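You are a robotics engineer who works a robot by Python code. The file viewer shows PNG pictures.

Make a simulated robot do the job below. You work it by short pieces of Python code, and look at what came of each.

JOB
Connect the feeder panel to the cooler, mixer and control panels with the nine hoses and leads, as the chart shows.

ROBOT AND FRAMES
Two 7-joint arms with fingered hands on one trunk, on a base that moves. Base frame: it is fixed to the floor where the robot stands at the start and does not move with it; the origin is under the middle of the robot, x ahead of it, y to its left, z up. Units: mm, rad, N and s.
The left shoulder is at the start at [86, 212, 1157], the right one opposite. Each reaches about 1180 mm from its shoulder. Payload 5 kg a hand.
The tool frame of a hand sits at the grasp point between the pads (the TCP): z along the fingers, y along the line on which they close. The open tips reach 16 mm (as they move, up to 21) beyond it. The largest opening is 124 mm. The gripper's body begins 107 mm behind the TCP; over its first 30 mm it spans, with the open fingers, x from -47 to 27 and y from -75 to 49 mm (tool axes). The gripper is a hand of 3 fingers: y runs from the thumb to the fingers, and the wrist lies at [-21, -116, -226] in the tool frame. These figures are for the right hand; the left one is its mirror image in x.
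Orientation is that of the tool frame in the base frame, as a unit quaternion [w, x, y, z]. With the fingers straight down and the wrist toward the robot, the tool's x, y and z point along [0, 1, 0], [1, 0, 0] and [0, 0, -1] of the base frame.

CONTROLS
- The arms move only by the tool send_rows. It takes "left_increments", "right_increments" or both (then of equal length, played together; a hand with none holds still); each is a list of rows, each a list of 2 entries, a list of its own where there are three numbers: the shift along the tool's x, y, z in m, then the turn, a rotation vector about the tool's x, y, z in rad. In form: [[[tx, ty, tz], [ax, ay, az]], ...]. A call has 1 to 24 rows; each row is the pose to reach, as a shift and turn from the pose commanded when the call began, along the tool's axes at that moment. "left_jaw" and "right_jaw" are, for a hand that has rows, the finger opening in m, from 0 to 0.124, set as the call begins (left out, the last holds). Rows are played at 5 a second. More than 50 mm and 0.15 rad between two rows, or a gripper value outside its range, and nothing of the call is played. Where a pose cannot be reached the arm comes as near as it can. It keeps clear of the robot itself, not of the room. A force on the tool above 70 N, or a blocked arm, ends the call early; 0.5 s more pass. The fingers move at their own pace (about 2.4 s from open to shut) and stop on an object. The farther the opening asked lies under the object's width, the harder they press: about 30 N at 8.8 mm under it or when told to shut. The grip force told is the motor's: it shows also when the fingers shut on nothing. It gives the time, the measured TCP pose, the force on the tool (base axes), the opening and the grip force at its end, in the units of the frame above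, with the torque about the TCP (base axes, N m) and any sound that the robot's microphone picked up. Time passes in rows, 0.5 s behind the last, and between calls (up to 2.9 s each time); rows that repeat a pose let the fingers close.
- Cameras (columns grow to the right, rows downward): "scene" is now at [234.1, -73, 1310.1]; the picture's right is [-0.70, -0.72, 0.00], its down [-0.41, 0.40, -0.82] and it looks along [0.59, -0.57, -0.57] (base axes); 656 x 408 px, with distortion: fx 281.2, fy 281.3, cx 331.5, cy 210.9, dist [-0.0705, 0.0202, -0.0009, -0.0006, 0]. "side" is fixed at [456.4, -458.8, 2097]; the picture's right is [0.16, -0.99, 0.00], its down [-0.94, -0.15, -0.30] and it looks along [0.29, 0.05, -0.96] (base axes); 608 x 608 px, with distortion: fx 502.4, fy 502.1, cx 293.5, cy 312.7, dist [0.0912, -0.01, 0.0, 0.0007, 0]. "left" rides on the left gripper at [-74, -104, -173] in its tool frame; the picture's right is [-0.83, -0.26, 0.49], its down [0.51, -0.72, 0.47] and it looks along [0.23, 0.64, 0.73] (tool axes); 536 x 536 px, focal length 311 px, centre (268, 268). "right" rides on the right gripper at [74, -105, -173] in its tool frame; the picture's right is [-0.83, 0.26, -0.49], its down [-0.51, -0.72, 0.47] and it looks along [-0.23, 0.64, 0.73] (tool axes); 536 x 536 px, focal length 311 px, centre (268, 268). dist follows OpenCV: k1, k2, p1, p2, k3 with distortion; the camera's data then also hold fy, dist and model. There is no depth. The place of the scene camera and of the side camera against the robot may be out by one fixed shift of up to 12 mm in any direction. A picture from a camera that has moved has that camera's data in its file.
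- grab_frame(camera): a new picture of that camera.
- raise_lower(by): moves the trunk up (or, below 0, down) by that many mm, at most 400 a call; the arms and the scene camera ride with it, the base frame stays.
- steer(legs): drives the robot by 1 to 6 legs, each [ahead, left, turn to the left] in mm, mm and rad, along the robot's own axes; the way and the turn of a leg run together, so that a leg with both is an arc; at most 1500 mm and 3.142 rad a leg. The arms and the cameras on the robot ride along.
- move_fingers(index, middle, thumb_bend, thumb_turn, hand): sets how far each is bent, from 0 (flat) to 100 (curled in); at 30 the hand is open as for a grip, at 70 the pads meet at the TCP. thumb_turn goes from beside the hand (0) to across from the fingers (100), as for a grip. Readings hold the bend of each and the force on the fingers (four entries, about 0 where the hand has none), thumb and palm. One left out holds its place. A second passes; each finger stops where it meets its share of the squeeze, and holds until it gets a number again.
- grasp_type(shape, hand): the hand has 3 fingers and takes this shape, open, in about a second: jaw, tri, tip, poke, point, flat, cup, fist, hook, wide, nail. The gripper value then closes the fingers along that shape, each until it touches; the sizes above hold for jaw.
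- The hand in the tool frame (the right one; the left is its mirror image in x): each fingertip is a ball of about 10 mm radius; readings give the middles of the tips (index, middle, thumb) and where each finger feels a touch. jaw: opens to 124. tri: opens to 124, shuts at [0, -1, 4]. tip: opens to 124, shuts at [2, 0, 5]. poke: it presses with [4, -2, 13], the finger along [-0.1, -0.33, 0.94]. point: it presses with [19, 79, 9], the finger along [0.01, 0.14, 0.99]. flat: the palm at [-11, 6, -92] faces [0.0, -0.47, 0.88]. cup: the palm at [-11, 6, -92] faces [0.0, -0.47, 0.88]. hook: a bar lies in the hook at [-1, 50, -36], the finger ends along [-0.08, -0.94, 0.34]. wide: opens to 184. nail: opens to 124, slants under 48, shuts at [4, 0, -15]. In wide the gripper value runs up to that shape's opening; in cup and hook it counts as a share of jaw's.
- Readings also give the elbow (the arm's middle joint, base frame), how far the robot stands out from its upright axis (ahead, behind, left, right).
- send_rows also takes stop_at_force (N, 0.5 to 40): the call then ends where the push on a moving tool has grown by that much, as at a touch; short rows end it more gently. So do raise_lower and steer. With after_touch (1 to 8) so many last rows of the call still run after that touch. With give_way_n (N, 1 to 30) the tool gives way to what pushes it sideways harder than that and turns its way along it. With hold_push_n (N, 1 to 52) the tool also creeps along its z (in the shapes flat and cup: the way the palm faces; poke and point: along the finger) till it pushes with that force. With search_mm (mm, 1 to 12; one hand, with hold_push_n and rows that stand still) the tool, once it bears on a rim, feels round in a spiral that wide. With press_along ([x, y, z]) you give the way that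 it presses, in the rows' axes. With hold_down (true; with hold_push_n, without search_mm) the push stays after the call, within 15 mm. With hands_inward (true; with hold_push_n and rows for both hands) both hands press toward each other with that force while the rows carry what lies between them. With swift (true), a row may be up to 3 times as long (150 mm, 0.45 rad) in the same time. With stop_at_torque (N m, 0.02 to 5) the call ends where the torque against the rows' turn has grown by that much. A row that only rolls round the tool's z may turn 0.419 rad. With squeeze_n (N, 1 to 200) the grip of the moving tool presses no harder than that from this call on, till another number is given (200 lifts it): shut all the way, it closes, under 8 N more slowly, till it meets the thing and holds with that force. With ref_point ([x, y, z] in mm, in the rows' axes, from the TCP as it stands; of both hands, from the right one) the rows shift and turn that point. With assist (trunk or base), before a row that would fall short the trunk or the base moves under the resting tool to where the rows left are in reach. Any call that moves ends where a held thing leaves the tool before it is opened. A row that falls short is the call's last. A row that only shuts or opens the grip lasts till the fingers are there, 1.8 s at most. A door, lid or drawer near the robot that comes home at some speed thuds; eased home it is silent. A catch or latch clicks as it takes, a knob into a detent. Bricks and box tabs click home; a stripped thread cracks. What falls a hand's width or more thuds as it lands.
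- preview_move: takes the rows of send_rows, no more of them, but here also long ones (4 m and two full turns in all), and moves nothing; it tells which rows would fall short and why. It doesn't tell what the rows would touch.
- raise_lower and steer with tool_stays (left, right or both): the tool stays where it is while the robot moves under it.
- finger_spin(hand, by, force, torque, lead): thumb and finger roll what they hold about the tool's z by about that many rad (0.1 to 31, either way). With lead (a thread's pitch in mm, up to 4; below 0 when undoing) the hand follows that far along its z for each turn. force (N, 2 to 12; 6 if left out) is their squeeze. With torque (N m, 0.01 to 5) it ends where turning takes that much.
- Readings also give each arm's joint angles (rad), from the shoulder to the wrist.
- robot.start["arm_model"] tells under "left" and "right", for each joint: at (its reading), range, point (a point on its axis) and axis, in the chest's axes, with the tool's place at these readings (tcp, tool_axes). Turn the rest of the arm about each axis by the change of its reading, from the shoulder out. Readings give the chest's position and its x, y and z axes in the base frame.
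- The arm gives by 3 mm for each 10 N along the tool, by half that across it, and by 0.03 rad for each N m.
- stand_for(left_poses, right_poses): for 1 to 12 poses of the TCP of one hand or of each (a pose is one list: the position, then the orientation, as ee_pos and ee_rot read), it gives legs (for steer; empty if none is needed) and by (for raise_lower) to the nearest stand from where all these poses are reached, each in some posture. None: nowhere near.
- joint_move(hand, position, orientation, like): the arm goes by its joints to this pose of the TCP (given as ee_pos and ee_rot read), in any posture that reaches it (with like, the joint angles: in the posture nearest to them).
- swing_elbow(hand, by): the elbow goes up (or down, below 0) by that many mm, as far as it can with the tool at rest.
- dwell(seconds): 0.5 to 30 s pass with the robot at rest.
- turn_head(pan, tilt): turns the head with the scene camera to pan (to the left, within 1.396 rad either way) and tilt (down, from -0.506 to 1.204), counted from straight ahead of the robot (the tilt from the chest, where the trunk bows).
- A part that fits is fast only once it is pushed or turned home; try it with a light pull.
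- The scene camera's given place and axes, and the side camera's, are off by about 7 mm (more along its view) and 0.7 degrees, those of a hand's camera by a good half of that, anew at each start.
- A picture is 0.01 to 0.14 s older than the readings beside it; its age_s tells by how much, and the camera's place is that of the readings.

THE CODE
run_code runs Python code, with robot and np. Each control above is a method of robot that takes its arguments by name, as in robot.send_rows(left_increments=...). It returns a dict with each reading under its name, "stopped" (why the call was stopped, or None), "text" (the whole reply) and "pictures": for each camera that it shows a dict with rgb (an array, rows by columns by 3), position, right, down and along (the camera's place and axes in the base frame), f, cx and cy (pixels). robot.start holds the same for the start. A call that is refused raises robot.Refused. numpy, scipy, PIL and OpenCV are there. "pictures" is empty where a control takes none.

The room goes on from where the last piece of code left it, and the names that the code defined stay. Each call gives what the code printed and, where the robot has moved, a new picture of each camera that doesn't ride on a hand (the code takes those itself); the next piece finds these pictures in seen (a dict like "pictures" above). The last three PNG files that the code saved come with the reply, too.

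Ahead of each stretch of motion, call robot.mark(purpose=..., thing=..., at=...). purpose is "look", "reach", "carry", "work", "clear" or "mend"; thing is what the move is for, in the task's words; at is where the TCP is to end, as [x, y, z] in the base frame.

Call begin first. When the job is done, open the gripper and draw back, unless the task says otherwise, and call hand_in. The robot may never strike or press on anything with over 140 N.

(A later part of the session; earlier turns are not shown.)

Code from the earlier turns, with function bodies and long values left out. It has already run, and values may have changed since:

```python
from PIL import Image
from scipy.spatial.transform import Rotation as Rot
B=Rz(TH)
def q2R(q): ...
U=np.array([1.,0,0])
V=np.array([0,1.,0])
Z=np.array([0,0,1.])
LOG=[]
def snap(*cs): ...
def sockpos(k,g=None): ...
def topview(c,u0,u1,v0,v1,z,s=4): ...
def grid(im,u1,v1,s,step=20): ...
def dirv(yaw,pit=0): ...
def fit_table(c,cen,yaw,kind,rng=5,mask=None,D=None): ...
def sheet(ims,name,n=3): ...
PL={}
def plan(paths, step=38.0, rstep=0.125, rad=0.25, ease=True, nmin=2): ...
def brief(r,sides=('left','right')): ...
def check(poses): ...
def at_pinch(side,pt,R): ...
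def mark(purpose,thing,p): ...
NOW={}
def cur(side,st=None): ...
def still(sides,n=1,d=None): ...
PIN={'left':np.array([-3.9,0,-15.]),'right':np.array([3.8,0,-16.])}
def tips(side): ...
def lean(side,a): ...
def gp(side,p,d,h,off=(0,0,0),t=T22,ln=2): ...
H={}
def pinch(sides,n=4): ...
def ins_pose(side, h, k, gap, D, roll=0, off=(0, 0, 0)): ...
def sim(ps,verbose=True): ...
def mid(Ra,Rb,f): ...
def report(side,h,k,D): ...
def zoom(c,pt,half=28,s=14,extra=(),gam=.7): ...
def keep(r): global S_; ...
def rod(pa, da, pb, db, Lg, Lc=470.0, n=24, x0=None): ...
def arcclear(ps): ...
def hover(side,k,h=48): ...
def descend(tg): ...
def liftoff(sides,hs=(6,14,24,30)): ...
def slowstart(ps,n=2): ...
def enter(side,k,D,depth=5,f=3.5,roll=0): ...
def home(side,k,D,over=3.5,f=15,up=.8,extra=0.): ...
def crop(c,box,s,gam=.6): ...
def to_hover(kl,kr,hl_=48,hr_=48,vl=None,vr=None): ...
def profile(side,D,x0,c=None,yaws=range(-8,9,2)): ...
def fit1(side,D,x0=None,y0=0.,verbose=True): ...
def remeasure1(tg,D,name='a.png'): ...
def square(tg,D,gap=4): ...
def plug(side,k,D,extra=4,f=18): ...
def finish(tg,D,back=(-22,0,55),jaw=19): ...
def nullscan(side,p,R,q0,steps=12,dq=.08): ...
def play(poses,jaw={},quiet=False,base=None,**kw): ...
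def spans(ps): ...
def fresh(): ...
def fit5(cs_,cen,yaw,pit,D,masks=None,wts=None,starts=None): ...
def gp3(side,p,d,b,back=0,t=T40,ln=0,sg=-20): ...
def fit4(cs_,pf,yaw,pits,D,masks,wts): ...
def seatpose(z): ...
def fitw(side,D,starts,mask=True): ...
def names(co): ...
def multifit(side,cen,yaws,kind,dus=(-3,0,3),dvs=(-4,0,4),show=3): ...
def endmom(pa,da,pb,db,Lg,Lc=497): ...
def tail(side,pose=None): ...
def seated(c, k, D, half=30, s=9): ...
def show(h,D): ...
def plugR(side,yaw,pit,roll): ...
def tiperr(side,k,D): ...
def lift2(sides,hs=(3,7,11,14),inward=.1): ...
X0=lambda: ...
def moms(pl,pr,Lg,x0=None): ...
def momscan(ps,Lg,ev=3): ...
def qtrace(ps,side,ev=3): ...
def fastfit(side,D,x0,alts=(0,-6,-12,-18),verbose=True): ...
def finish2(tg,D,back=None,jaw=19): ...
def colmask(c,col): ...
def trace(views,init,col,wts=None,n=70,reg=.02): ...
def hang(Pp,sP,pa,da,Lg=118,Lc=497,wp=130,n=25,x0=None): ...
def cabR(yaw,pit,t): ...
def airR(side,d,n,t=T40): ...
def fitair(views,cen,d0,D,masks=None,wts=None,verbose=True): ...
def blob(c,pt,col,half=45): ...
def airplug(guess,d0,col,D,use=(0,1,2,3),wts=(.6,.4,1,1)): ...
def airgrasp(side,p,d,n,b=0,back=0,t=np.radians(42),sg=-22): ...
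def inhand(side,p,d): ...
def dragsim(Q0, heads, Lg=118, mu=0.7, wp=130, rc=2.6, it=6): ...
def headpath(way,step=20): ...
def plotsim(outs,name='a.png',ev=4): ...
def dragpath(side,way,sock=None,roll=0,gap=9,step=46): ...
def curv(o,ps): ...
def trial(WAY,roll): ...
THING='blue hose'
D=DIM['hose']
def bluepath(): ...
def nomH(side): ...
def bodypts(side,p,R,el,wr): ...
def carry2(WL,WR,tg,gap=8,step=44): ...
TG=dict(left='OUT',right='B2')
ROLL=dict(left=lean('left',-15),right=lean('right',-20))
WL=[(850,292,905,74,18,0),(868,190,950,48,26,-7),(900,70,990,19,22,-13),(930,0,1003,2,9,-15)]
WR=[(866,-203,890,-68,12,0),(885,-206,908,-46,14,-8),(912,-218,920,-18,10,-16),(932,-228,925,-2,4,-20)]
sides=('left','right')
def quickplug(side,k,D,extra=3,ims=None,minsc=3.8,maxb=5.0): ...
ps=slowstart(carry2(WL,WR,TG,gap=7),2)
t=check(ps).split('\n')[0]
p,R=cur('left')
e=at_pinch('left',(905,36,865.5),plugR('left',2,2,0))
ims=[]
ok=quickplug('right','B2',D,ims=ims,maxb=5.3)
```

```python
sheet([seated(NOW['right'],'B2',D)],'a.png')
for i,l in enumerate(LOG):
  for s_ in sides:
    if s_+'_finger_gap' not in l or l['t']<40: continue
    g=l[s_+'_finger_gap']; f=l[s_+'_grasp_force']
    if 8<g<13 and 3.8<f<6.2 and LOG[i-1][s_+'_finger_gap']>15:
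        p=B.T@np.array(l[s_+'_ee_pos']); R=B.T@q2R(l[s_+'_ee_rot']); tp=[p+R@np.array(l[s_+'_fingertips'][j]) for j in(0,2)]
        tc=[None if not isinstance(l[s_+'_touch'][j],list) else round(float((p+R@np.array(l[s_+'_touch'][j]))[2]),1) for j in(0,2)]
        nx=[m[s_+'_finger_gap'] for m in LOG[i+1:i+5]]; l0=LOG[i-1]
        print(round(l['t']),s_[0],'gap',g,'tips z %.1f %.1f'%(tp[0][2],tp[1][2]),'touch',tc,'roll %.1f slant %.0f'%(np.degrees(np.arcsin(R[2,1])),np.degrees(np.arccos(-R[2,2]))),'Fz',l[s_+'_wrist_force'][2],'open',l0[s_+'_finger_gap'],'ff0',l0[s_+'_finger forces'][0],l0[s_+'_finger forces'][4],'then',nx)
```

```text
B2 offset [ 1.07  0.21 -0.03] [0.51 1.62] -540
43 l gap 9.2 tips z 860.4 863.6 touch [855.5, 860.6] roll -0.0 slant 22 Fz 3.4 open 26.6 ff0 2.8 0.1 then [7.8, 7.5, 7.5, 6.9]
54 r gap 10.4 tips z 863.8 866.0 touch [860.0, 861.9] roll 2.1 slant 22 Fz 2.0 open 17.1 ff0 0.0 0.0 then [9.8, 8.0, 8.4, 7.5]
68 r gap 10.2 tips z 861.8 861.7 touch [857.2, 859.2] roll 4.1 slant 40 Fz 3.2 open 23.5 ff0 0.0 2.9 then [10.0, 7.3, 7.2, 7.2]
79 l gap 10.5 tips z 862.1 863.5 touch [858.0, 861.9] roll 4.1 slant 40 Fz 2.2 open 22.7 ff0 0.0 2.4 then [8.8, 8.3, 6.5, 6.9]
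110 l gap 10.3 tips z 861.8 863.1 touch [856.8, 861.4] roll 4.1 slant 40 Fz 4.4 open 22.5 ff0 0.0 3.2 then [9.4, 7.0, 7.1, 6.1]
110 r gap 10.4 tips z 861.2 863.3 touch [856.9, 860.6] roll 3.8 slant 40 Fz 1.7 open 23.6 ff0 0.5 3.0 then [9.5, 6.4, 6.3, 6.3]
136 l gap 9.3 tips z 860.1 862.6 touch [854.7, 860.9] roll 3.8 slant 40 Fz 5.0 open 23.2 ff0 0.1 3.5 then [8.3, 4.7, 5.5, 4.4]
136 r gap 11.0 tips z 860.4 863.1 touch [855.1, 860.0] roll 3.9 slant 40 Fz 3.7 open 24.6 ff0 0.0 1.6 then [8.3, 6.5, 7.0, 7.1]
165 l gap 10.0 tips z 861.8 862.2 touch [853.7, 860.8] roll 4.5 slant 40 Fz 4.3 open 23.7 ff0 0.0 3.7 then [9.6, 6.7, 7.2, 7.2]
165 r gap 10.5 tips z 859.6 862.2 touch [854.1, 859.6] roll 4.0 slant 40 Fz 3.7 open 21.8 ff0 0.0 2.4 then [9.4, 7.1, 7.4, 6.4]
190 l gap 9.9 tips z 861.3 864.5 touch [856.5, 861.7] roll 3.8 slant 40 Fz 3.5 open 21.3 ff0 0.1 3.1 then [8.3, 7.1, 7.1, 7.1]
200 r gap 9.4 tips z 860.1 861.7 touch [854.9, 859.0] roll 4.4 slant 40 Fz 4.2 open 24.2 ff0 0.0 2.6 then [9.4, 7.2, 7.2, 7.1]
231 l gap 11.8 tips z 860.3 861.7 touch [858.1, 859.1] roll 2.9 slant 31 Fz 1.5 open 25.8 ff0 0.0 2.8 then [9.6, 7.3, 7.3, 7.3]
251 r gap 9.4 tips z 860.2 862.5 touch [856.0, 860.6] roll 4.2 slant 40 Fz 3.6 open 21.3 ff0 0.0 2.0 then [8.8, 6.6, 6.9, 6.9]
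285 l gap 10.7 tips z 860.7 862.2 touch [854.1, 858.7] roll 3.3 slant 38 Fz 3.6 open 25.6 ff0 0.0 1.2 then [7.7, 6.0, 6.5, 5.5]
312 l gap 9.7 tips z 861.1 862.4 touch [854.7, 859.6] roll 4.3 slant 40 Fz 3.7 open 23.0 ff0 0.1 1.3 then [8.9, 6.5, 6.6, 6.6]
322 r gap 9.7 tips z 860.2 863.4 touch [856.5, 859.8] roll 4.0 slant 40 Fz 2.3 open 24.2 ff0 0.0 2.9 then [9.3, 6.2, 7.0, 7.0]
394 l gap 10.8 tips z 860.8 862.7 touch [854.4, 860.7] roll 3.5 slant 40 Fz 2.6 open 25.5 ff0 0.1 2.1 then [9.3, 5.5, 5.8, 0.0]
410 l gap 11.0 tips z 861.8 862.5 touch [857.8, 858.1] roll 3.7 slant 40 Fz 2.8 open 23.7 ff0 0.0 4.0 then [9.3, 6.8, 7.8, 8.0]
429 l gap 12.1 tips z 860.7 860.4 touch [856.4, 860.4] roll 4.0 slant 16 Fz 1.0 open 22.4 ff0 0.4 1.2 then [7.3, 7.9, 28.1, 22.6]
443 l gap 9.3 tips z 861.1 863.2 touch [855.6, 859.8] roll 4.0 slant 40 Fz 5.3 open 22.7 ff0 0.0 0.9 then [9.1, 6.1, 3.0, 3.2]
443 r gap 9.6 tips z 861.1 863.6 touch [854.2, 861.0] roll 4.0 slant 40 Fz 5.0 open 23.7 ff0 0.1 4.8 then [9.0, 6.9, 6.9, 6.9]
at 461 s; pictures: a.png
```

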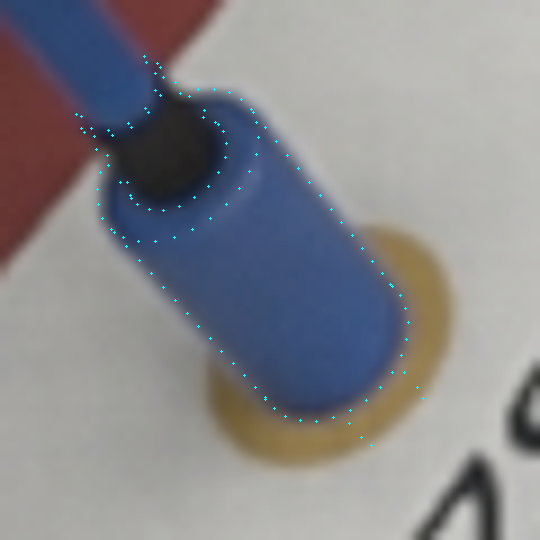

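```python
fresh(); cs=snap('scene','side'); p,R=cur('left'); pt=p+R@PIN['left']; print(pt,B.T@np.array(S_['left_wrist_force']),S_['left_finger forces'],S_['left_touch'])
H['left']=fastfit('left',D,H['left']['x'],alts=(0,-5,5)); print(p+R@H['left']['a'],R@H['left']['d'])
sheet([zoom(NOW['left'],pt,70,4),zoom(NOW['right'],pt,56,5),zoom(cs['scene'],pt,35,8),zoom(cs['side'],pt,35,8),show(H['left'],D)],'a.png')
for rl in(0,-30,-45,-60):
    m_,Q=moms(ins_pose('left',nomH('left'),'OUT',0,D,lean('left',rl)),ins_pose('right',H['right'],'B2',-15,D,0),150) if False else (None,None)
```

```text
[906.15  35.8  868.88] [-0.24  0.15  4.6 ] [28.2, 0.0, 0.0, 0.1, 28.4, 0.0] [[-3.7, 4.5, -5.1], None, [-3.6, -10.1, -4.7]]
left s -20.2 y 0.0 below 8.9 slant 32.2 yaw 0.1 scores [(33, np.float64(4.0)), (32, np.float64(4.1)), (48, np.float64(3.3))]
[927.77  39.62 860.83] [1.   0.05 0.08]
at 461 s; pictures: a.png
```

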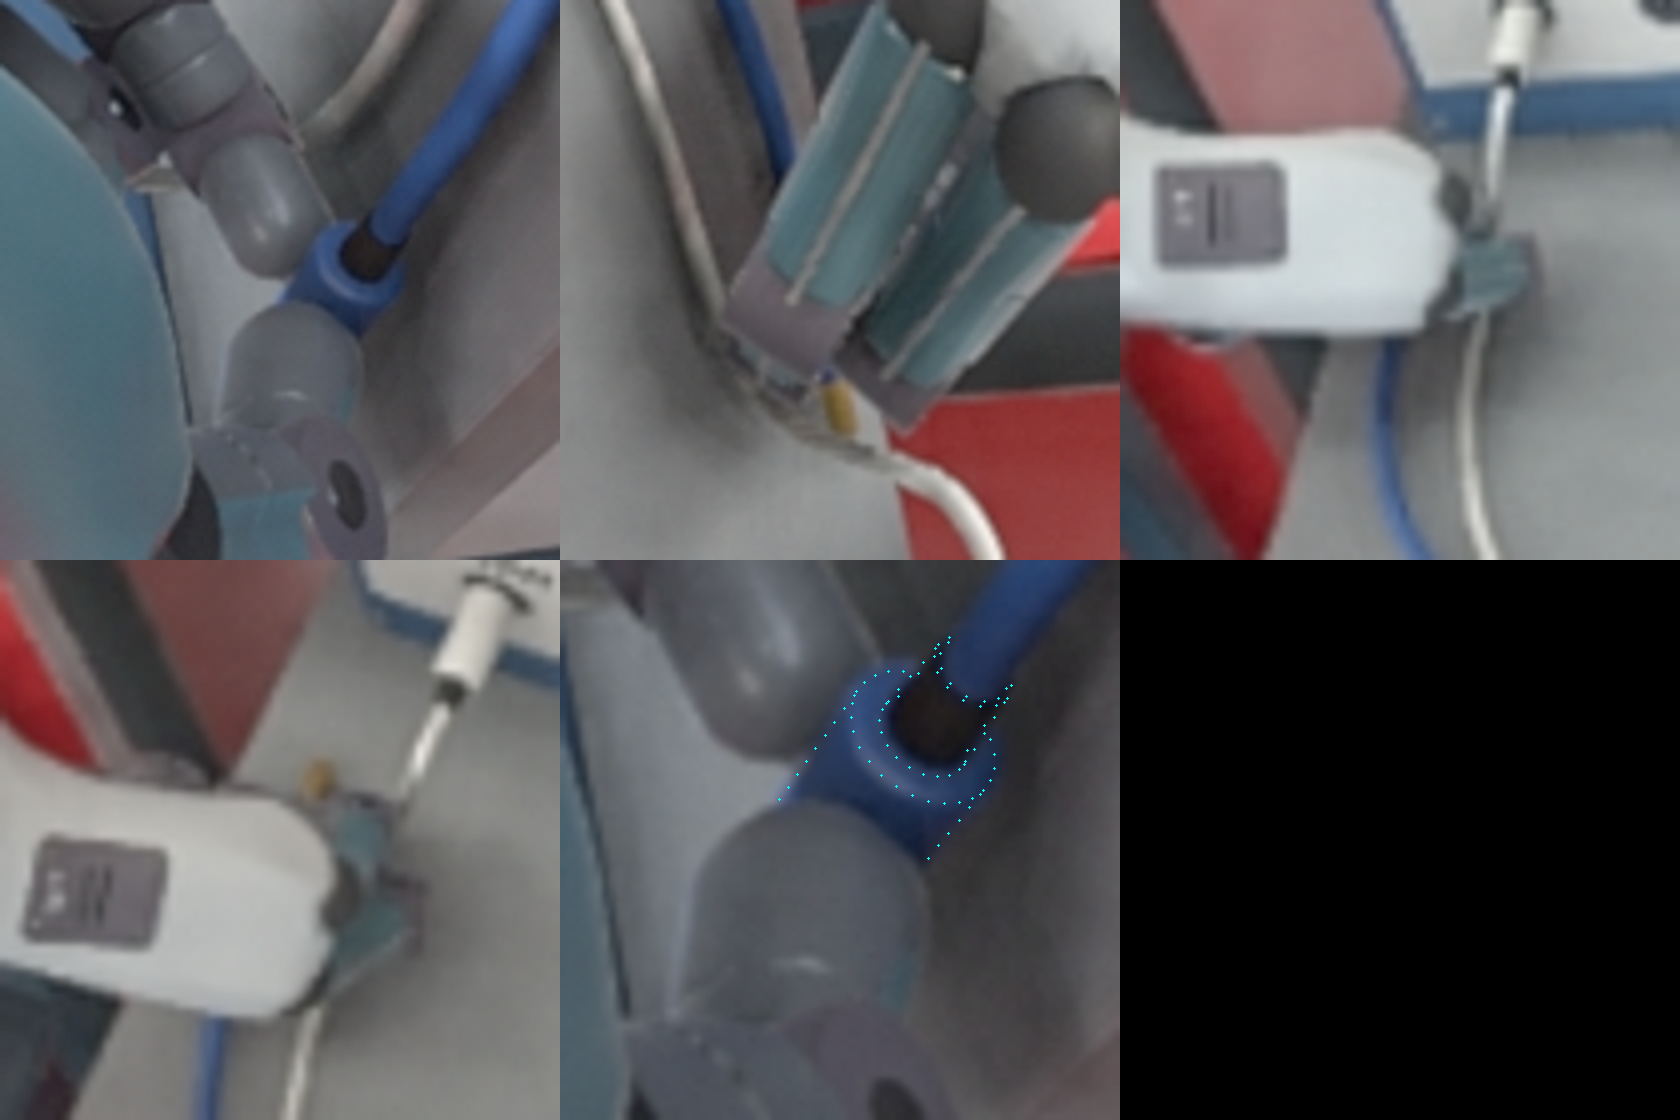

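```python
cs=snap('scene','side')
for k,c in(('reL',cs['side']),('reR',cs['scene']),('reL',cs['scene'])):
    p,d=PL[k]; p2,d2,sc_=fit_table(c,p-15*d,np.arctan2(d[1],d[0]),'hose',3); print(k,c['name'],p2-15*d2,np.degrees(np.arctan2(d2[1],d2[0])),sc_)
hr=hover('right','reR',48); pr,Rr=cur('right')
psr=plan({'right':[at_pinch('right',(880,-235,1065),mid(Rr,hr[1],.15)),at_pinch('right',(730,-560,1050),mid(Rr,hr[1],.65)),at_pinch('right',(655,-715,950),mid(Rr,hr[1],.95)),hr]},step=46,rstep=.135,rad=.45)
print(len(psr['right']),check(psr).split('\n')[0]); sim(psr); arcclear(psr); qtrace(psr,'right',4)
Hn=nomH('left'); Hs=H['left']; H['left']=Hn
tl=lambda pose:(pose[0]+pose[1]@(Hn['a']-40*Hn['d']),-pose[1]@Hn['d'])
def mom1(side,pose,other,Lg,x0=None):
    a1,b1=tail(side,pose); Q=rod(a1,b1,*other,Lg,497,x0=x0); t_=(Q[1]-Q[0])/np.linalg.norm(Q[1]-Q[0]); k_=2*(t_-b1)/(497/24)*1000; y_=pose[1][:,1]; dn=np.cross(y_,b1); dn*=np.sign(dn@pose[1][:,2]); return k_@dn,k_@y_,Q
B2t=(sockpos('B2')-40*U,-U)
for ro in(-30,-45,-55,-65):
    ROLL['left']=lean('left',ro)
    WL=[(902,34,900,4,12,-8),(915,15,960,3,16,ro*.6),(935,-5,998,0,7,ro)]
    ps=plan({'left':[at_pinch('left',x[:3],plugR('left',*x[3:])) for x in WL]+[ins_pose('left',Hn,'OUT',7,D,ROLL['left'])]},step=24,rstep=.125,rad=.45)
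    print(ro,len(ps['left']),[tuple(np.round(mom1('left',x,B2t,150)[:2],1).tolist()) for x in ps['left'][1::2]+ps['left'][-1:]]); ps['left'].append(ins_pose('left',Hn,'OUT',-19,D,ROLL['left'])); ps['right']=[hr]*len(ps['left']); qtrace(ps,'left',4)
H['left']=Hs
```

```text
reL side [ 649.33 -181.11  857.4 ] 89.73024389233368 4.937521466023658
reR scene [ 650.02 -726.51  857.4 ] -85.82288865135394 5.005692422582534
reL scene [ 649.38 -180.68  857.4 ] 86.94632873853695 4.978321035268655
17 every row is in reach
 sim right joint margin 0.09 (j4) least clearance (69, 'table', 11) elbow [ 345. -943. 1315.]
 arm to arm 151 row 0 (np.int64(8), np.int64(8)) rows 17 pinch span max 803
 arcs right {'purple': (26, 0, 12)}
0 [ 1.95  0.36 -2.11  1.69  0.9  -0.67 -0.05] [ 660. -622. 1407.]
4 [ 2.    0.64 -2.05  2.11  0.63 -1.07  0.42] [ 604. -741. 1418.]
8 [ 1.96  0.97 -2.11  2.36  0.41 -1.31  0.69] [ 502. -860. 1385.]
12 [ 1.86  1.29 -2.2   2.42  0.16 -1.39  0.92] [ 369. -937. 1342.]
16 [ 1.69  1.33 -2.28  2.3  -0.01 -1.42  1.24] [ 345. -943. 1315.]
-30 10 [(2.6, 4.7), (3.4, 4.2), (5.0, 3.8), (5.9, 4.5), (6.7, 4.3), (6.7, 4.3)]
0 [ 1.48  1.05 -1.78  1.62  1.89 -0.25 -1.58] [ 444.  337. 1263.]
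4 [ 1.39  1.08 -1.58  1.84  0.69 -0.43 -0.68] [ 426.  345. 1253.]
8 [ 1.66  0.91 -1.68  1.75  1.1  -0.84 -0.96] [ 508.  298. 1306.]
10 [ 1.67  0.85 -1.68  1.63  1.2  -0.85 -1.05] [ 530.  278. 1308.]
-45 11 [(2.6, 4.7), (3.0, 4.4), (4.0, 4.4), (4.6, 5.5), (5.1, 5.9), (5.4, 5.9)]
0 [ 1.48  1.05 -1.78  1.62  1.89 -0.25 -1.58] [ 444.  337. 1263.]
4 [ 1.38  1.06 -1.56  1.85  0.63 -0.56 -0.66] [ 433.  339. 1246.]
8 [ 1.58  0.87 -1.64  1.82  0.77 -1.07 -0.86] [ 519.  284. 1279.]
11 [ 1.63  0.78 -1.63  1.64  0.99 -1.1  -1.02] [ 553.  251. 1291.]
-55 12 [(2.6, 4.7), (2.8, 4.5), (3.4, 4.6), (3.9, 5.8), (3.4, 6.6), (4.3, 6.8), (4.3, 6.8)]
0 [ 1.48  1.05 -1.78  1.62  1.88 -0.25 -1.58] [ 444.  337. 1264.]
4 [ 1.33  1.05 -1.51  1.85  0.63 -0.6  -0.69] [ 431.  337. 1235.]
8 [ 1.49  0.87 -1.57  1.84  0.63 -1.14 -0.84] [ 513.  282. 1253.]
12 [ 1.58  0.72 -1.58  1.63  0.85 -1.27 -1.04] [ 566.  230. 1271.]
-65 13 [(2.6, 4.7), (2.6, 4.6), (3.0, 4.8), (3.2, 5.9), (2.7, 6.7), (2.8, 7.3), (3.0, 7.4)]
0 [ 1.48  1.05 -1.78  1.62  1.88 -0.25 -1.57] [ 444.  337. 1264.]
4 [ 1.31  1.04 -1.49  1.85  0.62 -0.63 -0.7 ] [ 432.  335. 1230.]
8 [ 1.44  0.86 -1.55  1.85  0.54 -1.18 -0.81] [ 510.  281. 1238.]
12 [ 1.55  0.7  -1.59  1.69  0.73 -1.43 -1.03] [ 571.  221. 1259.]
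13 [ 1.56  0.66 -1.59  1.61  0.74 -1.41 -1.07] [ 580.  208. 1259.]
at 461 s; pictures: scene, side
```

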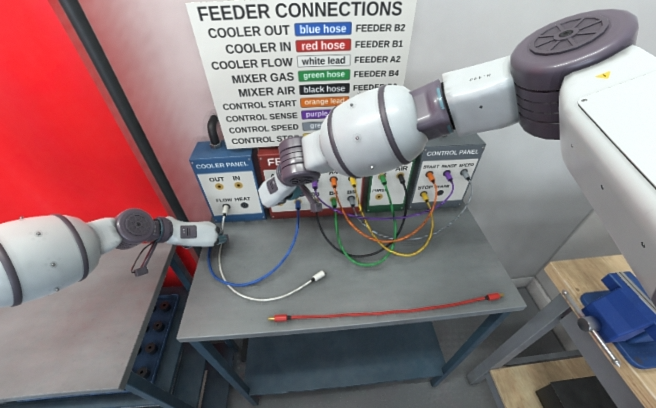

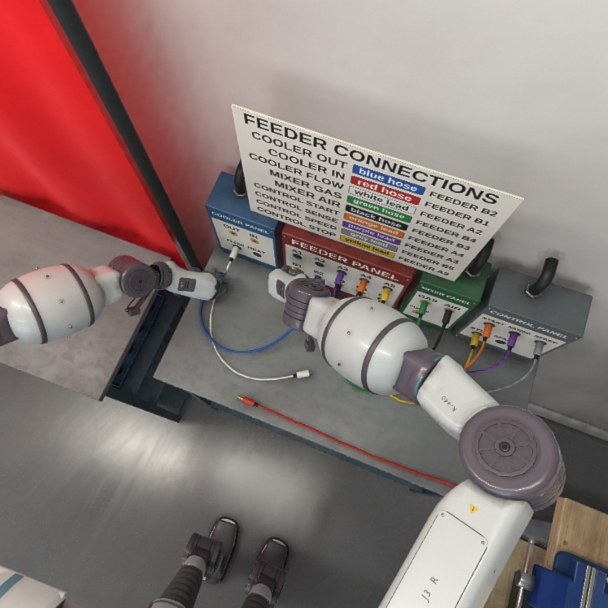

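```python
p,R=cur('left'); mark('mend',THING,p)
r=keep(robot.send_rows(**still(('left',),1,d=dict(left=[0,0,-2.5])),left_jaw=.019)); brief(r,['left']); tips('left')
uq=multifit('left',(912,40),(0,8,16),'hose',dus=(-3,0,3),dvs=(-3,0,3))
```

```text
t 461.9 stopped None {}
  >> left joints allow a turn about the tool's z of: [3.491, -5.934]
  left pinch [905.07  35.86 865.17] F [-0.16  0.27 -0.3 ] gap 22.4 grip 0.1 ff [0.1, 0.0, 0.1, 0.0, 0.2, 0.1] elb [ 446.  334. 1248.] q [ 1.41  1.03 -1.69  1.57  2.01 -0.33 -1.69]
 tips left [array([906.32,  13.9 , 863.72]), array([903.99,  56.34, 867.69])] touch []
4.18 [910.38  39.52 857.4 ] yaw 10.9 s -20.9 lat -2.6
3.73 [921.43  42.31 857.4 ] yaw 12.1 s -32.3 lat -2.9
3.47 [922.88  40.51 857.4 ] yaw 2.4 s -33.0 lat -3.9
3.40 [914.89  40.34 857.4 ] yaw 10.8 s -25.5 lat -2.5
3.05 [904.21  38.81 857.4 ] yaw -8.7 s -13.7 lat -2.8
at 462 s; pictures: scene, side, a.png
```

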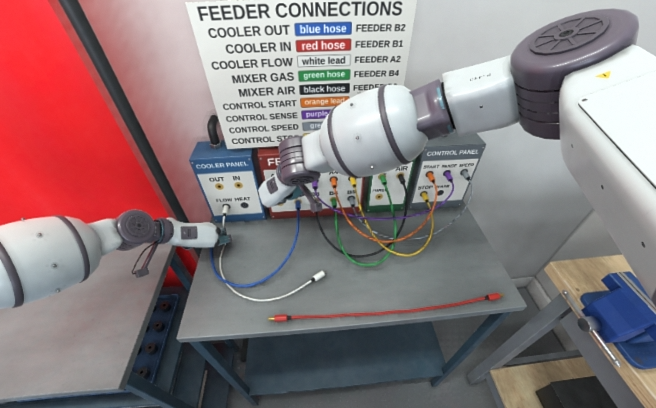

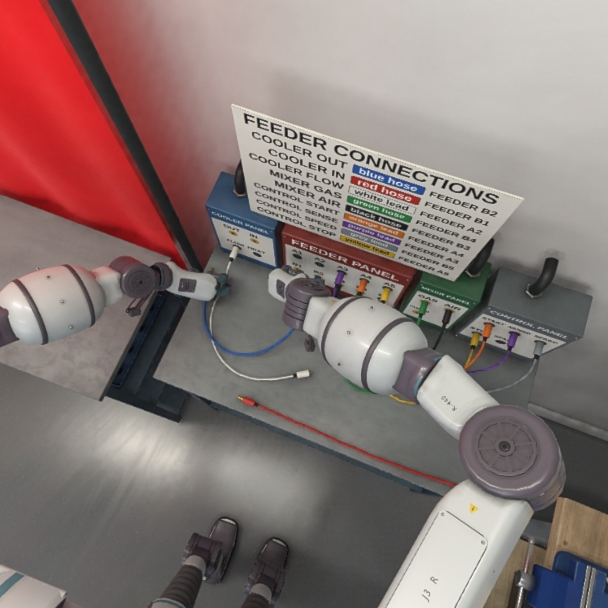

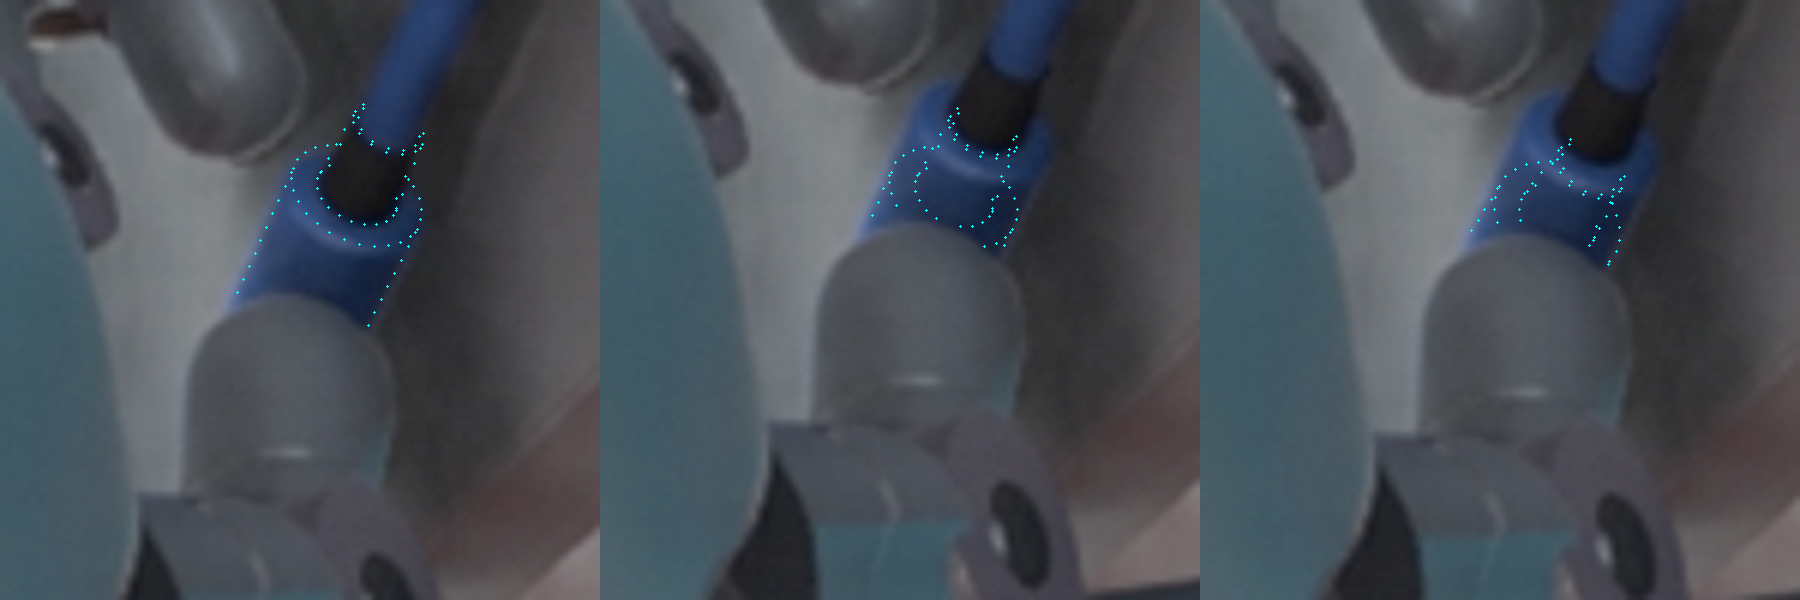

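```python
def home(side,k,D,over=3.5,f=15,up=.8,extra=0.):
    p,R=cur(side); h=H[side]; tip=p+R@(h['a']+D['Lp']*h['d']); e=sockpos(k)-tip; L=e[0]+D['Lp']+over
    upv=np.cross(U,R[:,1]); upv*=np.sign(upv[2]); ax=np.cross(U,upv)
    n=int(np.ceil(L/2.4)); lat=np.clip(e[1:],-1.5,1.5)*.7+up*upv[1:]; piv=np.mean([S_[side+'_fingertips'][i] for i in(0,2)],0)+[0,0,2]
    w=[]
    for i in range(n):
        Rn=Rot.from_rotvec(ax*np.radians(extra)*min(1,(i+1)/(n-1))).as_matrix()@R
        w.append((p+R@piv+np.array([L*(i+1)/n,*(lat*min(1,(i+1)/2))])-Rn@piv,Rn))
    r=play({side:w},stop_at_force=f); report(side,h,k,D); return r
print(np.cross(U,Z),-V)
PL['blL']=uq[0][1:]
e=gp('left',*PL['blL'],11.3,t=np.radians(39),ln=4.5); ps=plan({'left':[e]},step=2,rstep=.05,ease=False); sim(ps); qtrace(ps,'left',2)
r=play(ps,stop_at_force=5)
pinch(('left',),2)
p,R=cur('left'); pt=p+R@PIN['left']; d=PL['blL'][1]; mark('carry',THING,sockpos('OUT')-U*30)
ps={'left':[at_pinch('left',pt+Z*h-V*h*.1,Rot.from_rotvec(d*lean('left',-max(0,h-3)*.7)).as_matrix()@R) for h in(3,7,11,14)]}
r=play(ps); H['left']=fastfit('left',D,X0(),alts=(2,-3)); sheet([show(H['left'],D)],'a.png')
```

```text
[ 0. -1.  0.] [-0. -1. -0.]
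 sim left joint margin 0.81 (j3) least clearance (31, 'table', 11) elbow [ 436.  340. 1250.]
 arm to arm 143 row 0 (np.int64(8), np.int64(8)) rows 4 pinch span max 279
0 [ 1.4   1.04 -1.7   1.58  2.   -0.29 -1.66] [ 441.  336. 1246.]
2 [ 1.41  1.05 -1.73  1.6   1.98 -0.19 -1.59] [ 437.  339. 1247.]
3 [ 1.42  1.05 -1.76  1.61  1.96 -0.14 -1.55] [ 436.  340. 1250.]
t 463.5 stopped None {}
  >> left joints allow a turn about the tool's z of: [3.665, -5.585]
  left pinch [904.71  36.66 862.  ] F [-0.77  0.24  3.2 ] gap 19.2 grip 0.0 ff [0.1, 0.1, 0.0, 0.0, 2.8, 0.1] elb [ 438.  337. 1253.] q [ 1.43  1.05 -1.77  1.61  1.94 -0.13 -1.52]
t 464.1 stopped None {}
  >> left joints allow a turn about the tool's z of: [3.665, -5.585]
  left pinch [904.59  36.91 860.87] F [-1.04  1.    3.  ] gap 19.1 grip 0.0 ff [0.0, 0.0, 0.1, 0.1, 3.3, 0.1] elb [ 438.  337. 1253.] q [ 1.43  1.05 -1.77  1.61  1.94 -0.13 -1.52]
 tips left [array([908.19,  18.38, 860.49]), array([901.71,  56.38, 860.89])] touch [None, None, array([903.56,  49.18, 848.78])]
t 465.1 stopped None {}
  >> left joints allow a turn about the tool's z of: [3.665, -5.585]
  left pinch [905.15  36.53 860.87] F [ 1.18 -0.25  2.6 ] gap 11.2 grip 5.1 ff [4.6, 0.1, 0.0, 0.0, 3.1, 0.0] elb [ 436.  338. 1252.] q [ 1.42  1.05 -1.76  1.61  1.94 -0.13 -1.52]
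 tips left [array([906.44,  23.35, 860.23]), array([900.82,  53.56, 862.06])] touch [array([905.53,  28.92, 857.99]), None, array([904.66,  43.6 , 859.74])]
t 466.5 stopped None {}
  >> left joints allow a turn about the tool's z of: [3.491, 0.0]
  left pinch [904.77  34.88 875.48] F [-0.93  0.51  0.  ] gap 8.8 grip 3.9 ff [3.3, 0.0, 0.0, 0.1, 3.2, 0.0] elb [ 449.  334. 1272.] q [ 1.51  1.04 -1.82  1.67  1.26 -0.23 -0.86]
left s -21.8 y 0.6 below 4.2 slant 36.0 yaw -2.4 scores [(37, np.float64(4.4)), (36, np.float64(4.4))]
at 466 s; pictures: scene, side, a.png
```

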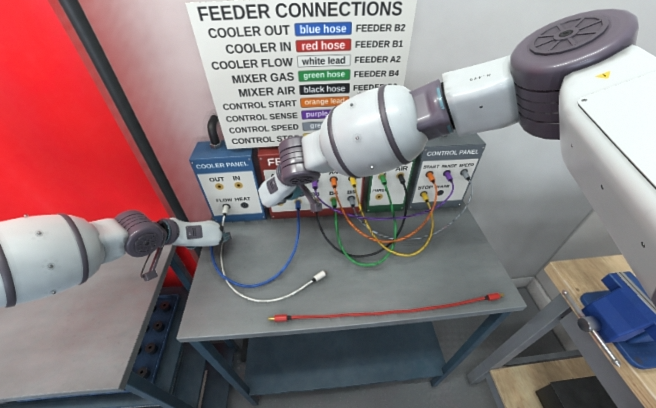

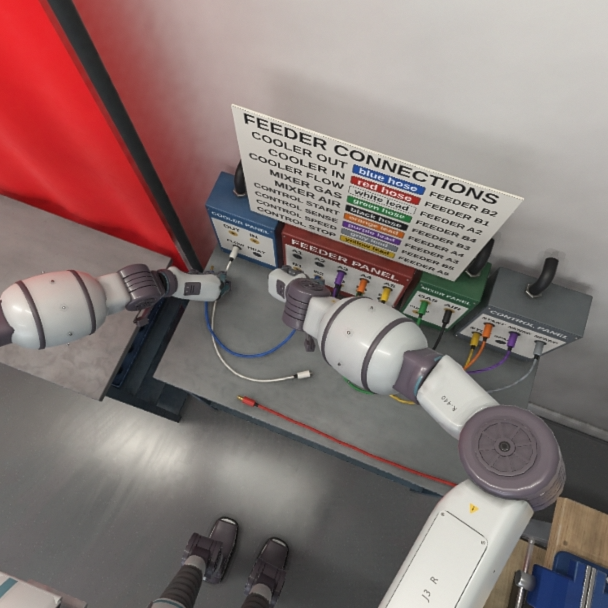

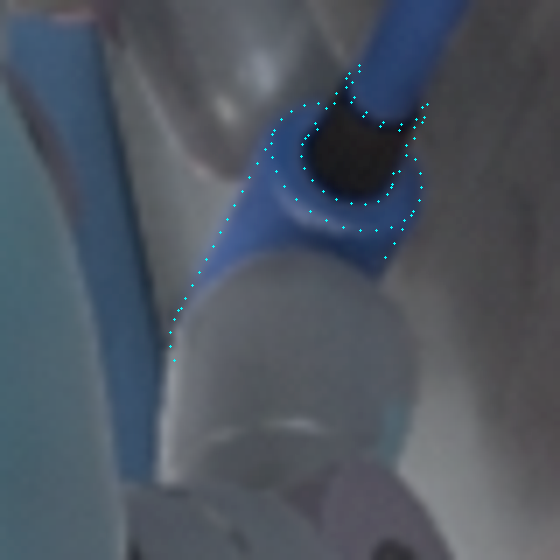

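```python
ROLL['left']=lean('left',-58)
WL=[(906,33,898,14,12,-16),(916,16,955,12,16,-38),(935,-4,997,3,7,-56)]
hr=hover('right','reR',48); pr,Rr=cur('right')
WRp=[at_pinch('right',(905,-232,1045),mid(Rr,hr[1],.08)),at_pinch('right',(840,-350,1075),mid(Rr,hr[1],.3)),at_pinch('right',(790,-480,1065),mid(Rr,hr[1],.5))]
ps=plan({'left':[at_pinch('left',x[:3],plugR('left',*x[3:])) for x in WL]+[ins_pose('left',H['left'],'OUT',6,D,ROLL['left'])],'right':WRp+[at_pinch('right',(770,-520,1055),mid(Rr,hr[1],.56))]},step=44,rstep=.125,rad=.45)
ps=slowstart(ps,2); n=len(ps['left'])
print(n,check(ps).split('\n')[0],[tuple(np.round(mom1('left',x,B2t,150)[:2],1).tolist()) for x in ps['left'][1:]]); sim(ps); arcclear(ps); qtrace(ps,'left',2)
```

```text
14 every row is in reach [(2.9, 2.5), (2.2, 2.4), (1.8, 2.4), (2.1, 2.4), (2.8, 2.6), (3.2, 2.9), (3.7, 3.3), (4.1, 4.3), (4.2, 5.2), (3.9, 5.8), (3.7, 6.4), (3.9, 6.7), (3.9, 6.9)]
 sim left joint margin 0.67 (j4) least clearance (46, 'panel', 11) elbow [ 576.  225. 1308.]
 sim right joint margin 0.17 (j4) least clearance (52, 'panel', 11) elbow [ 479. -878. 1388.]
 arm to arm 129 row 0 (np.int64(8), np.int64(8)) rows 14 pinch span max 540
 arcs left {}
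 arcs right {'purple': (19, 0, 12)}
0 [ 1.52  1.04 -1.83  1.67  1.27 -0.24 -0.88] [ 449.  336. 1272.]
2 [ 1.48  1.04 -1.77  1.7   1.02 -0.31 -0.68] [ 446.  336. 1264.]
4 [ 1.4   1.03 -1.63  1.8   0.63 -0.58 -0.47] [ 446.  331. 1246.]
6 [ 1.47  0.96 -1.65  1.84  0.57 -0.86 -0.49] [ 478.  312. 1255.]
8 [ 1.54  0.88 -1.69  1.83  0.61 -1.08 -0.58] [ 513.  286. 1269.]
10 [ 1.63  0.79 -1.73  1.78  0.74 -1.22 -0.76] [ 547.  257. 1290.]
12 [ 1.68  0.72 -1.74  1.69  0.89 -1.29 -0.93] [ 571.  232. 1305.]
13 [ 1.69  0.71 -1.74  1.66  0.93 -1.3  -0.98] [ 576.  225. 1308.]
at 466 s; pictures: scene, side
```

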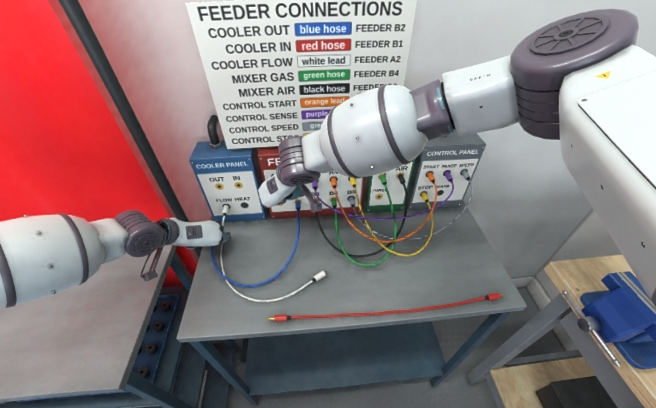

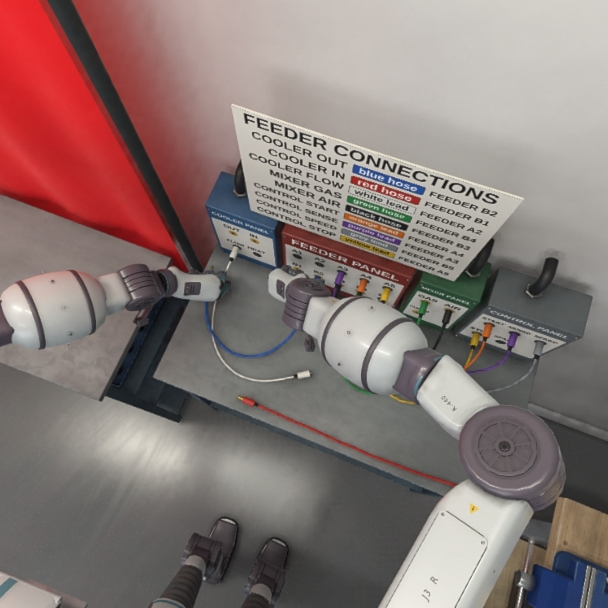

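```python
mark('carry',THING,ps['left'][-1][0]); r=play(ps,jaw=dict(left=0,right=23),squeeze_n=200); ims=[]; ok=False
if not r['stopped']:
    ok=quickplug('left','OUT',D,ims=ims,extra=1.5,maxb=5.7)
    if ok: finish2(dict(left='OUT'),D,jaw=21)
    elif tiperr('left','OUT',D)[0]<3 and S_['left_finger_gap']>2:
        mark('mend',THING,(905,36,880)); play(plan({'left':[at_pinch('left',(916,16,955),plugR('left',10,16,-38)),at_pinch('left',(900,36,880),plugR('left',12,8,-12))]},step=36))
print(ok)
if ims: sheet([show(h,D) for h in ims],'a.png')
Image.fromarray(np.hstack([NOW['left']['rgb'],NOW['right']['rgb']])).save('b.png')
```

```text
t 469.9 stopped None {}
  >> left joints allow a turn about the tool's z of: [2.618, -4.887]
  >> right joints allow a turn about the tool's z of: [1.047, -4.014]
  left pinch [ 950.71  -11.78 1003.66] F [ 0.75  0.78 -0.2 ] gap 4.3 grip 30.0 ff [25.8, 0.0, 0.1, 0.0, 25.4, 0.1] elb [ 573.  225. 1306.] q [ 1.67  0.71 -1.72  1.66  0.92 -1.31 -0.99]
  right pinch [ 770.63 -521.65 1054.06] F [-0.5  0.4  0.2] gap 21.5 grip 0.0 ff [0.0, 0.0, 0.0, 0.0, 0.0, 0.0] elb [ 475. -878. 1388.] q [ 1.98  1.03 -2.12  2.33  0.41 -1.24  0.64]
left s -21.2 y 0.3 below 6.8 slant 30.0 yaw 3.4 scores [(37, np.float64(4.0)), (30, np.float64(5.6)), (30, np.float64(5.6))]
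  left OUT tip-socket [-5.5  -1.33 -2.44] yaw -7.8 pitch -1.9
doubt
t 472.5 stopped None {}
  >> left joints allow a turn about the tool's z of: [3.491, -4.887]
  left pinch [900.44  35.77 881.04] F [-1.04  0.08  0.5 ] gap 3.6 grip 13.7 ff [18.9, 0.1, 0.0, 0.0, 18.4, 0.1] elb [ 443.  331. 1236.] q [ 1.37  1.03 -1.6   1.74  0.84 -0.53 -0.52]
False
at 472 s; pictures: scene, side, a.png, b.png
```

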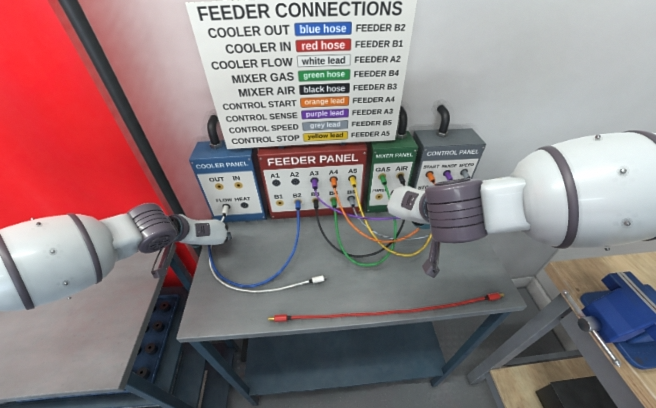

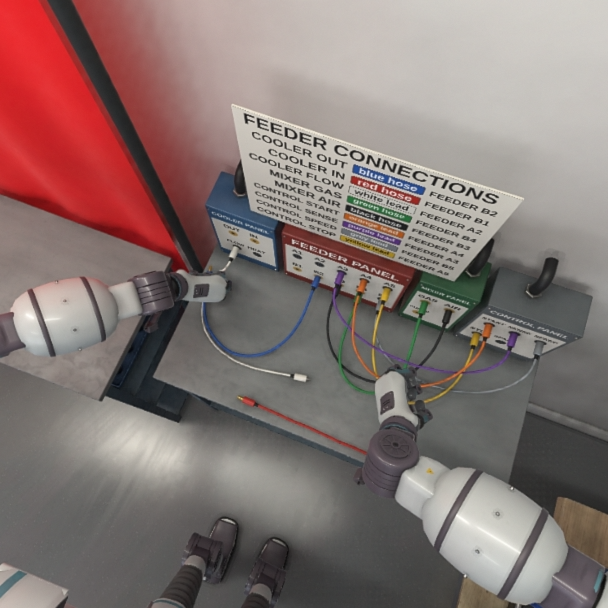

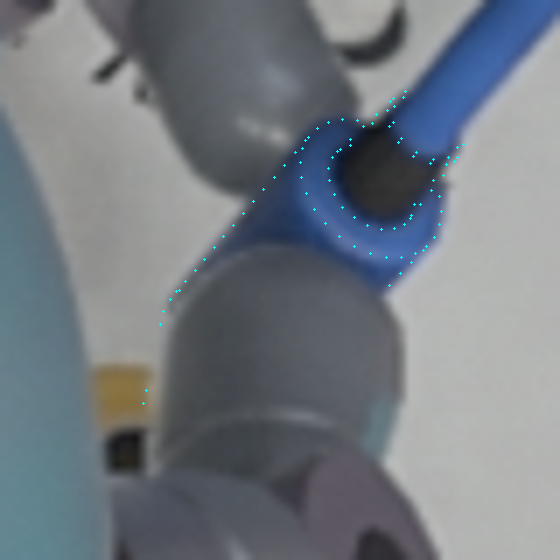

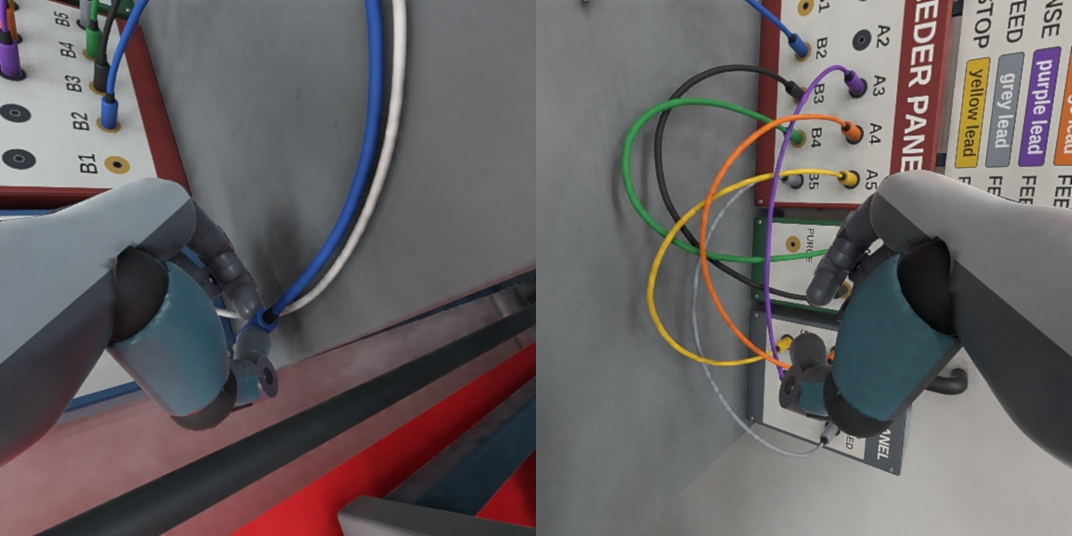

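```python
fresh(); H['left']=fastfit('left',D,H['left']['x'],alts=(0,-5,5)); sheet([show(H['left'],D)],'b.png')
for u in(700,740,780,820):
  for yw in(45,60,75,90):
    d=dirv(np.radians(yw),0); a1=np.array([u,108,854.])-18*d; Q=rod(a1,-d,*B2t,150,497); t_=(Q[1]-Q[0])/np.linalg.norm(Q[1]-Q[0]); k_=2*(t_+d)/(497/24)*1000
    print(u,yw,'lat %.1f'%np.cross(-d,k_)[2],'apex',np.round(Q[np.argmin(Q[:,0])]),end=' | ')
  print()
cs=snap('scene','side')
a=grid(topview(cs['scene'],600,1000,-400,200,853,1.5),1000,200,1.5,50); b=grid(topview(cs['side'],600,1000,-400,200,853,1.5),1000,200,1.5,50)
Image.fromarray(np.hstack([a,b])).save('a.png')
```

```text
left s -21.8 y 0.6 below 7.2 slant 25.3 yaw 1.7 scores [(26, np.float64(4.7)), (25, np.float64(4.7)), (25, np.float64(4.6))]
700 45 lat 14.3 apex [664.  39. 853.] | 700 60 lat 8.1 apex [673.  13. 853.] | 700 75 lat 2.9 apex [685.   9. 853.] | 700 90 lat -1.2 apex [699.   7. 853.] | 
740 45 lat 9.1 apex [691.   1. 853.] | 740 60 lat 4.1 apex [700. -26. 853.] | 740 75 lat -0.2 apex [711. -52. 853.] | 740 90 lat -3.8 apex [724. -75. 853.] | 
780 45 lat 5.6 apex [715. -36. 853.] | 780 60 lat 1.2 apex [723. -64. 853.] | 780 75 lat -2.6 apex [731. -89. 853.] | 780 90 lat -5.8 apex [ 741. -112.  853.] | 
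820 45 lat 2.9 apex [736. -50. 853.] | 820 60 lat -1.1 apex [741. -78. 853.] | 820 75 lat -4.5 apex [ 747. -104.  854.] | 820 90 lat -7.3 apex [ 755. -126.  855.] |
at 472 s; pictures: b.png, a.png
```

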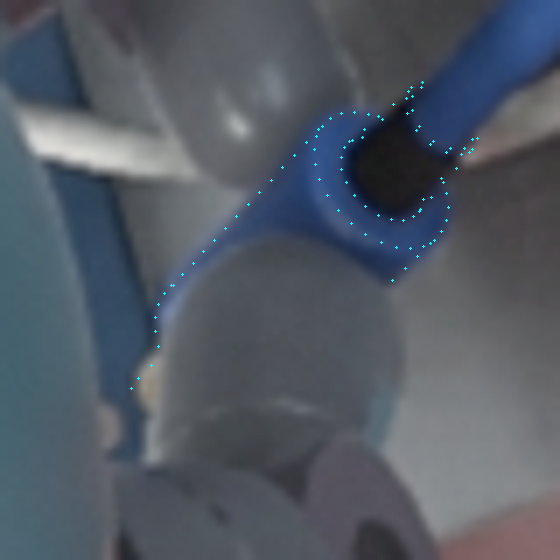

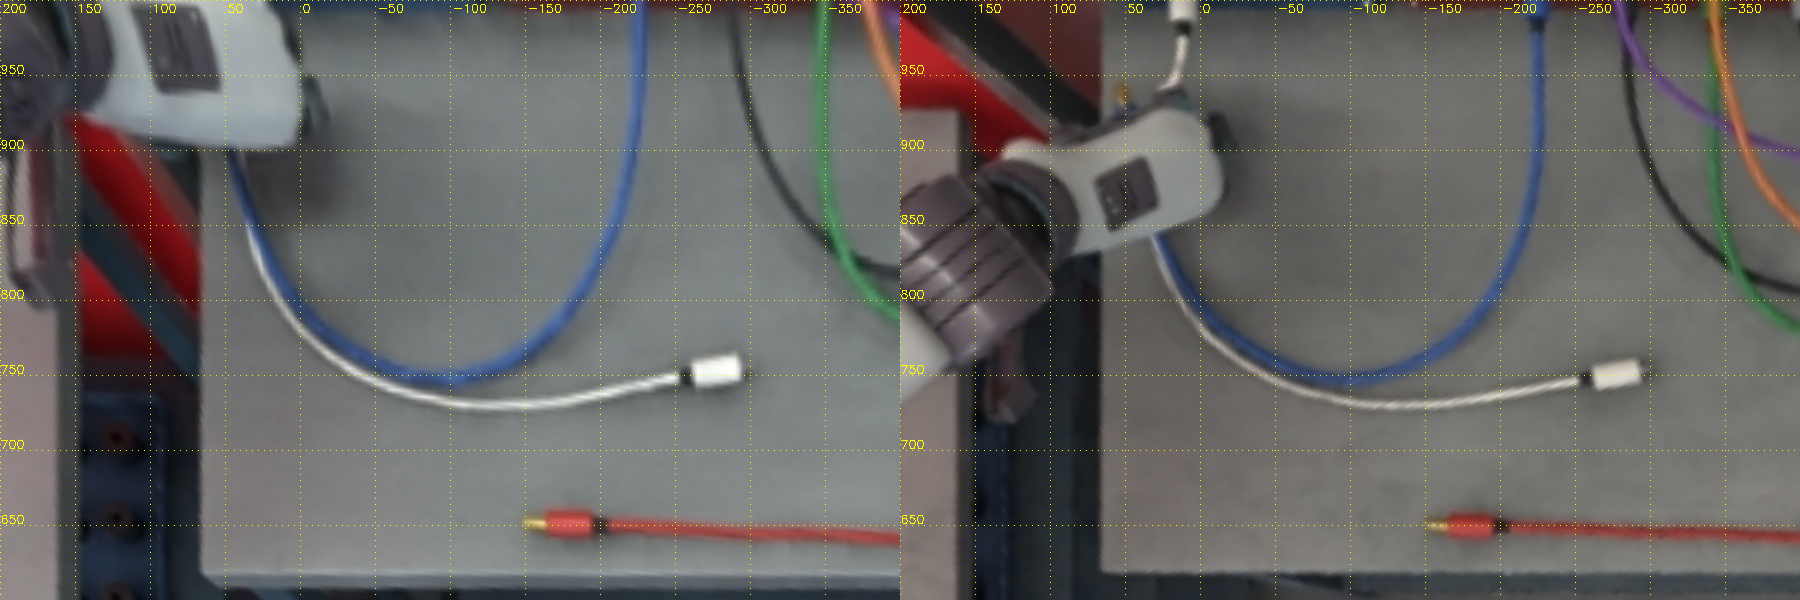

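```python
WL=[(872,66,884,30,10,-6),(822,98,877,50,6,-2),(792,110,862.5,58,0,0)]
ps=plan({'left':[at_pinch('left',x[:3],plugR('left',*x[3:])) for x in WL]},step=22,rstep=.11,rad=.45); print(len(ps['left']),check(ps).split('\n')[0]); sim(ps); qtrace(ps,'left',2)
mark('mend',THING,ps['left'][-1][0]); r=play(ps)
p,R=cur('left'); print(p+R@H['left']['a'],R@H['left']['d'])
Image.fromarray(NOW['left']['rgb']).save('b.png')
```

```text
10 every row is in reach
 sim left joint margin 0.55 (j4) least clearance (54, 'ltable', 11) elbow [ 339.  374. 1222.]
 arm to arm 434 row 0 (np.int64(8), np.int64(8)) rows 10 pinch span max 661
0 [ 1.34  1.05 -1.57  1.76  0.8  -0.54 -0.45] [ 435.  335. 1236.]
2 [ 1.26  1.09 -1.48  1.81  0.67 -0.59 -0.18] [ 409.  347. 1229.]
4 [ 1.17  1.14 -1.4   1.87  0.52 -0.68  0.08] [ 385.  357. 1222.]
6 [ 1.09  1.17 -1.34  1.93  0.41 -0.77  0.33] [ 364.  364. 1217.]
8 [ 1.03  1.21 -1.32  1.96  0.4  -0.78  0.48] [ 343.  373. 1221.]
9 [ 1.02  1.22 -1.31  1.96  0.39 -0.78  0.51] [ 339.  374. 1222.]
t 474.9 stopped None {}
  >> left joints allow a turn about the tool's z of: [3.84, -1.92]
  left pinch [791.04 109.79 861.47] F [ 0.22 -0.05 -0.3 ] gap 2.3 grip 13.6 ff [12.6, 0.0, 0.0, 0.0, 12.5, 0.0] elb [ 339.  375. 1220.] q [ 1.01  1.22 -1.3   1.96  0.39 -0.78  0.51]
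[801.89 129.39 854.45] [0.53 0.85 0.  ]
at 475 s; pictures: scene, side, b.png
```

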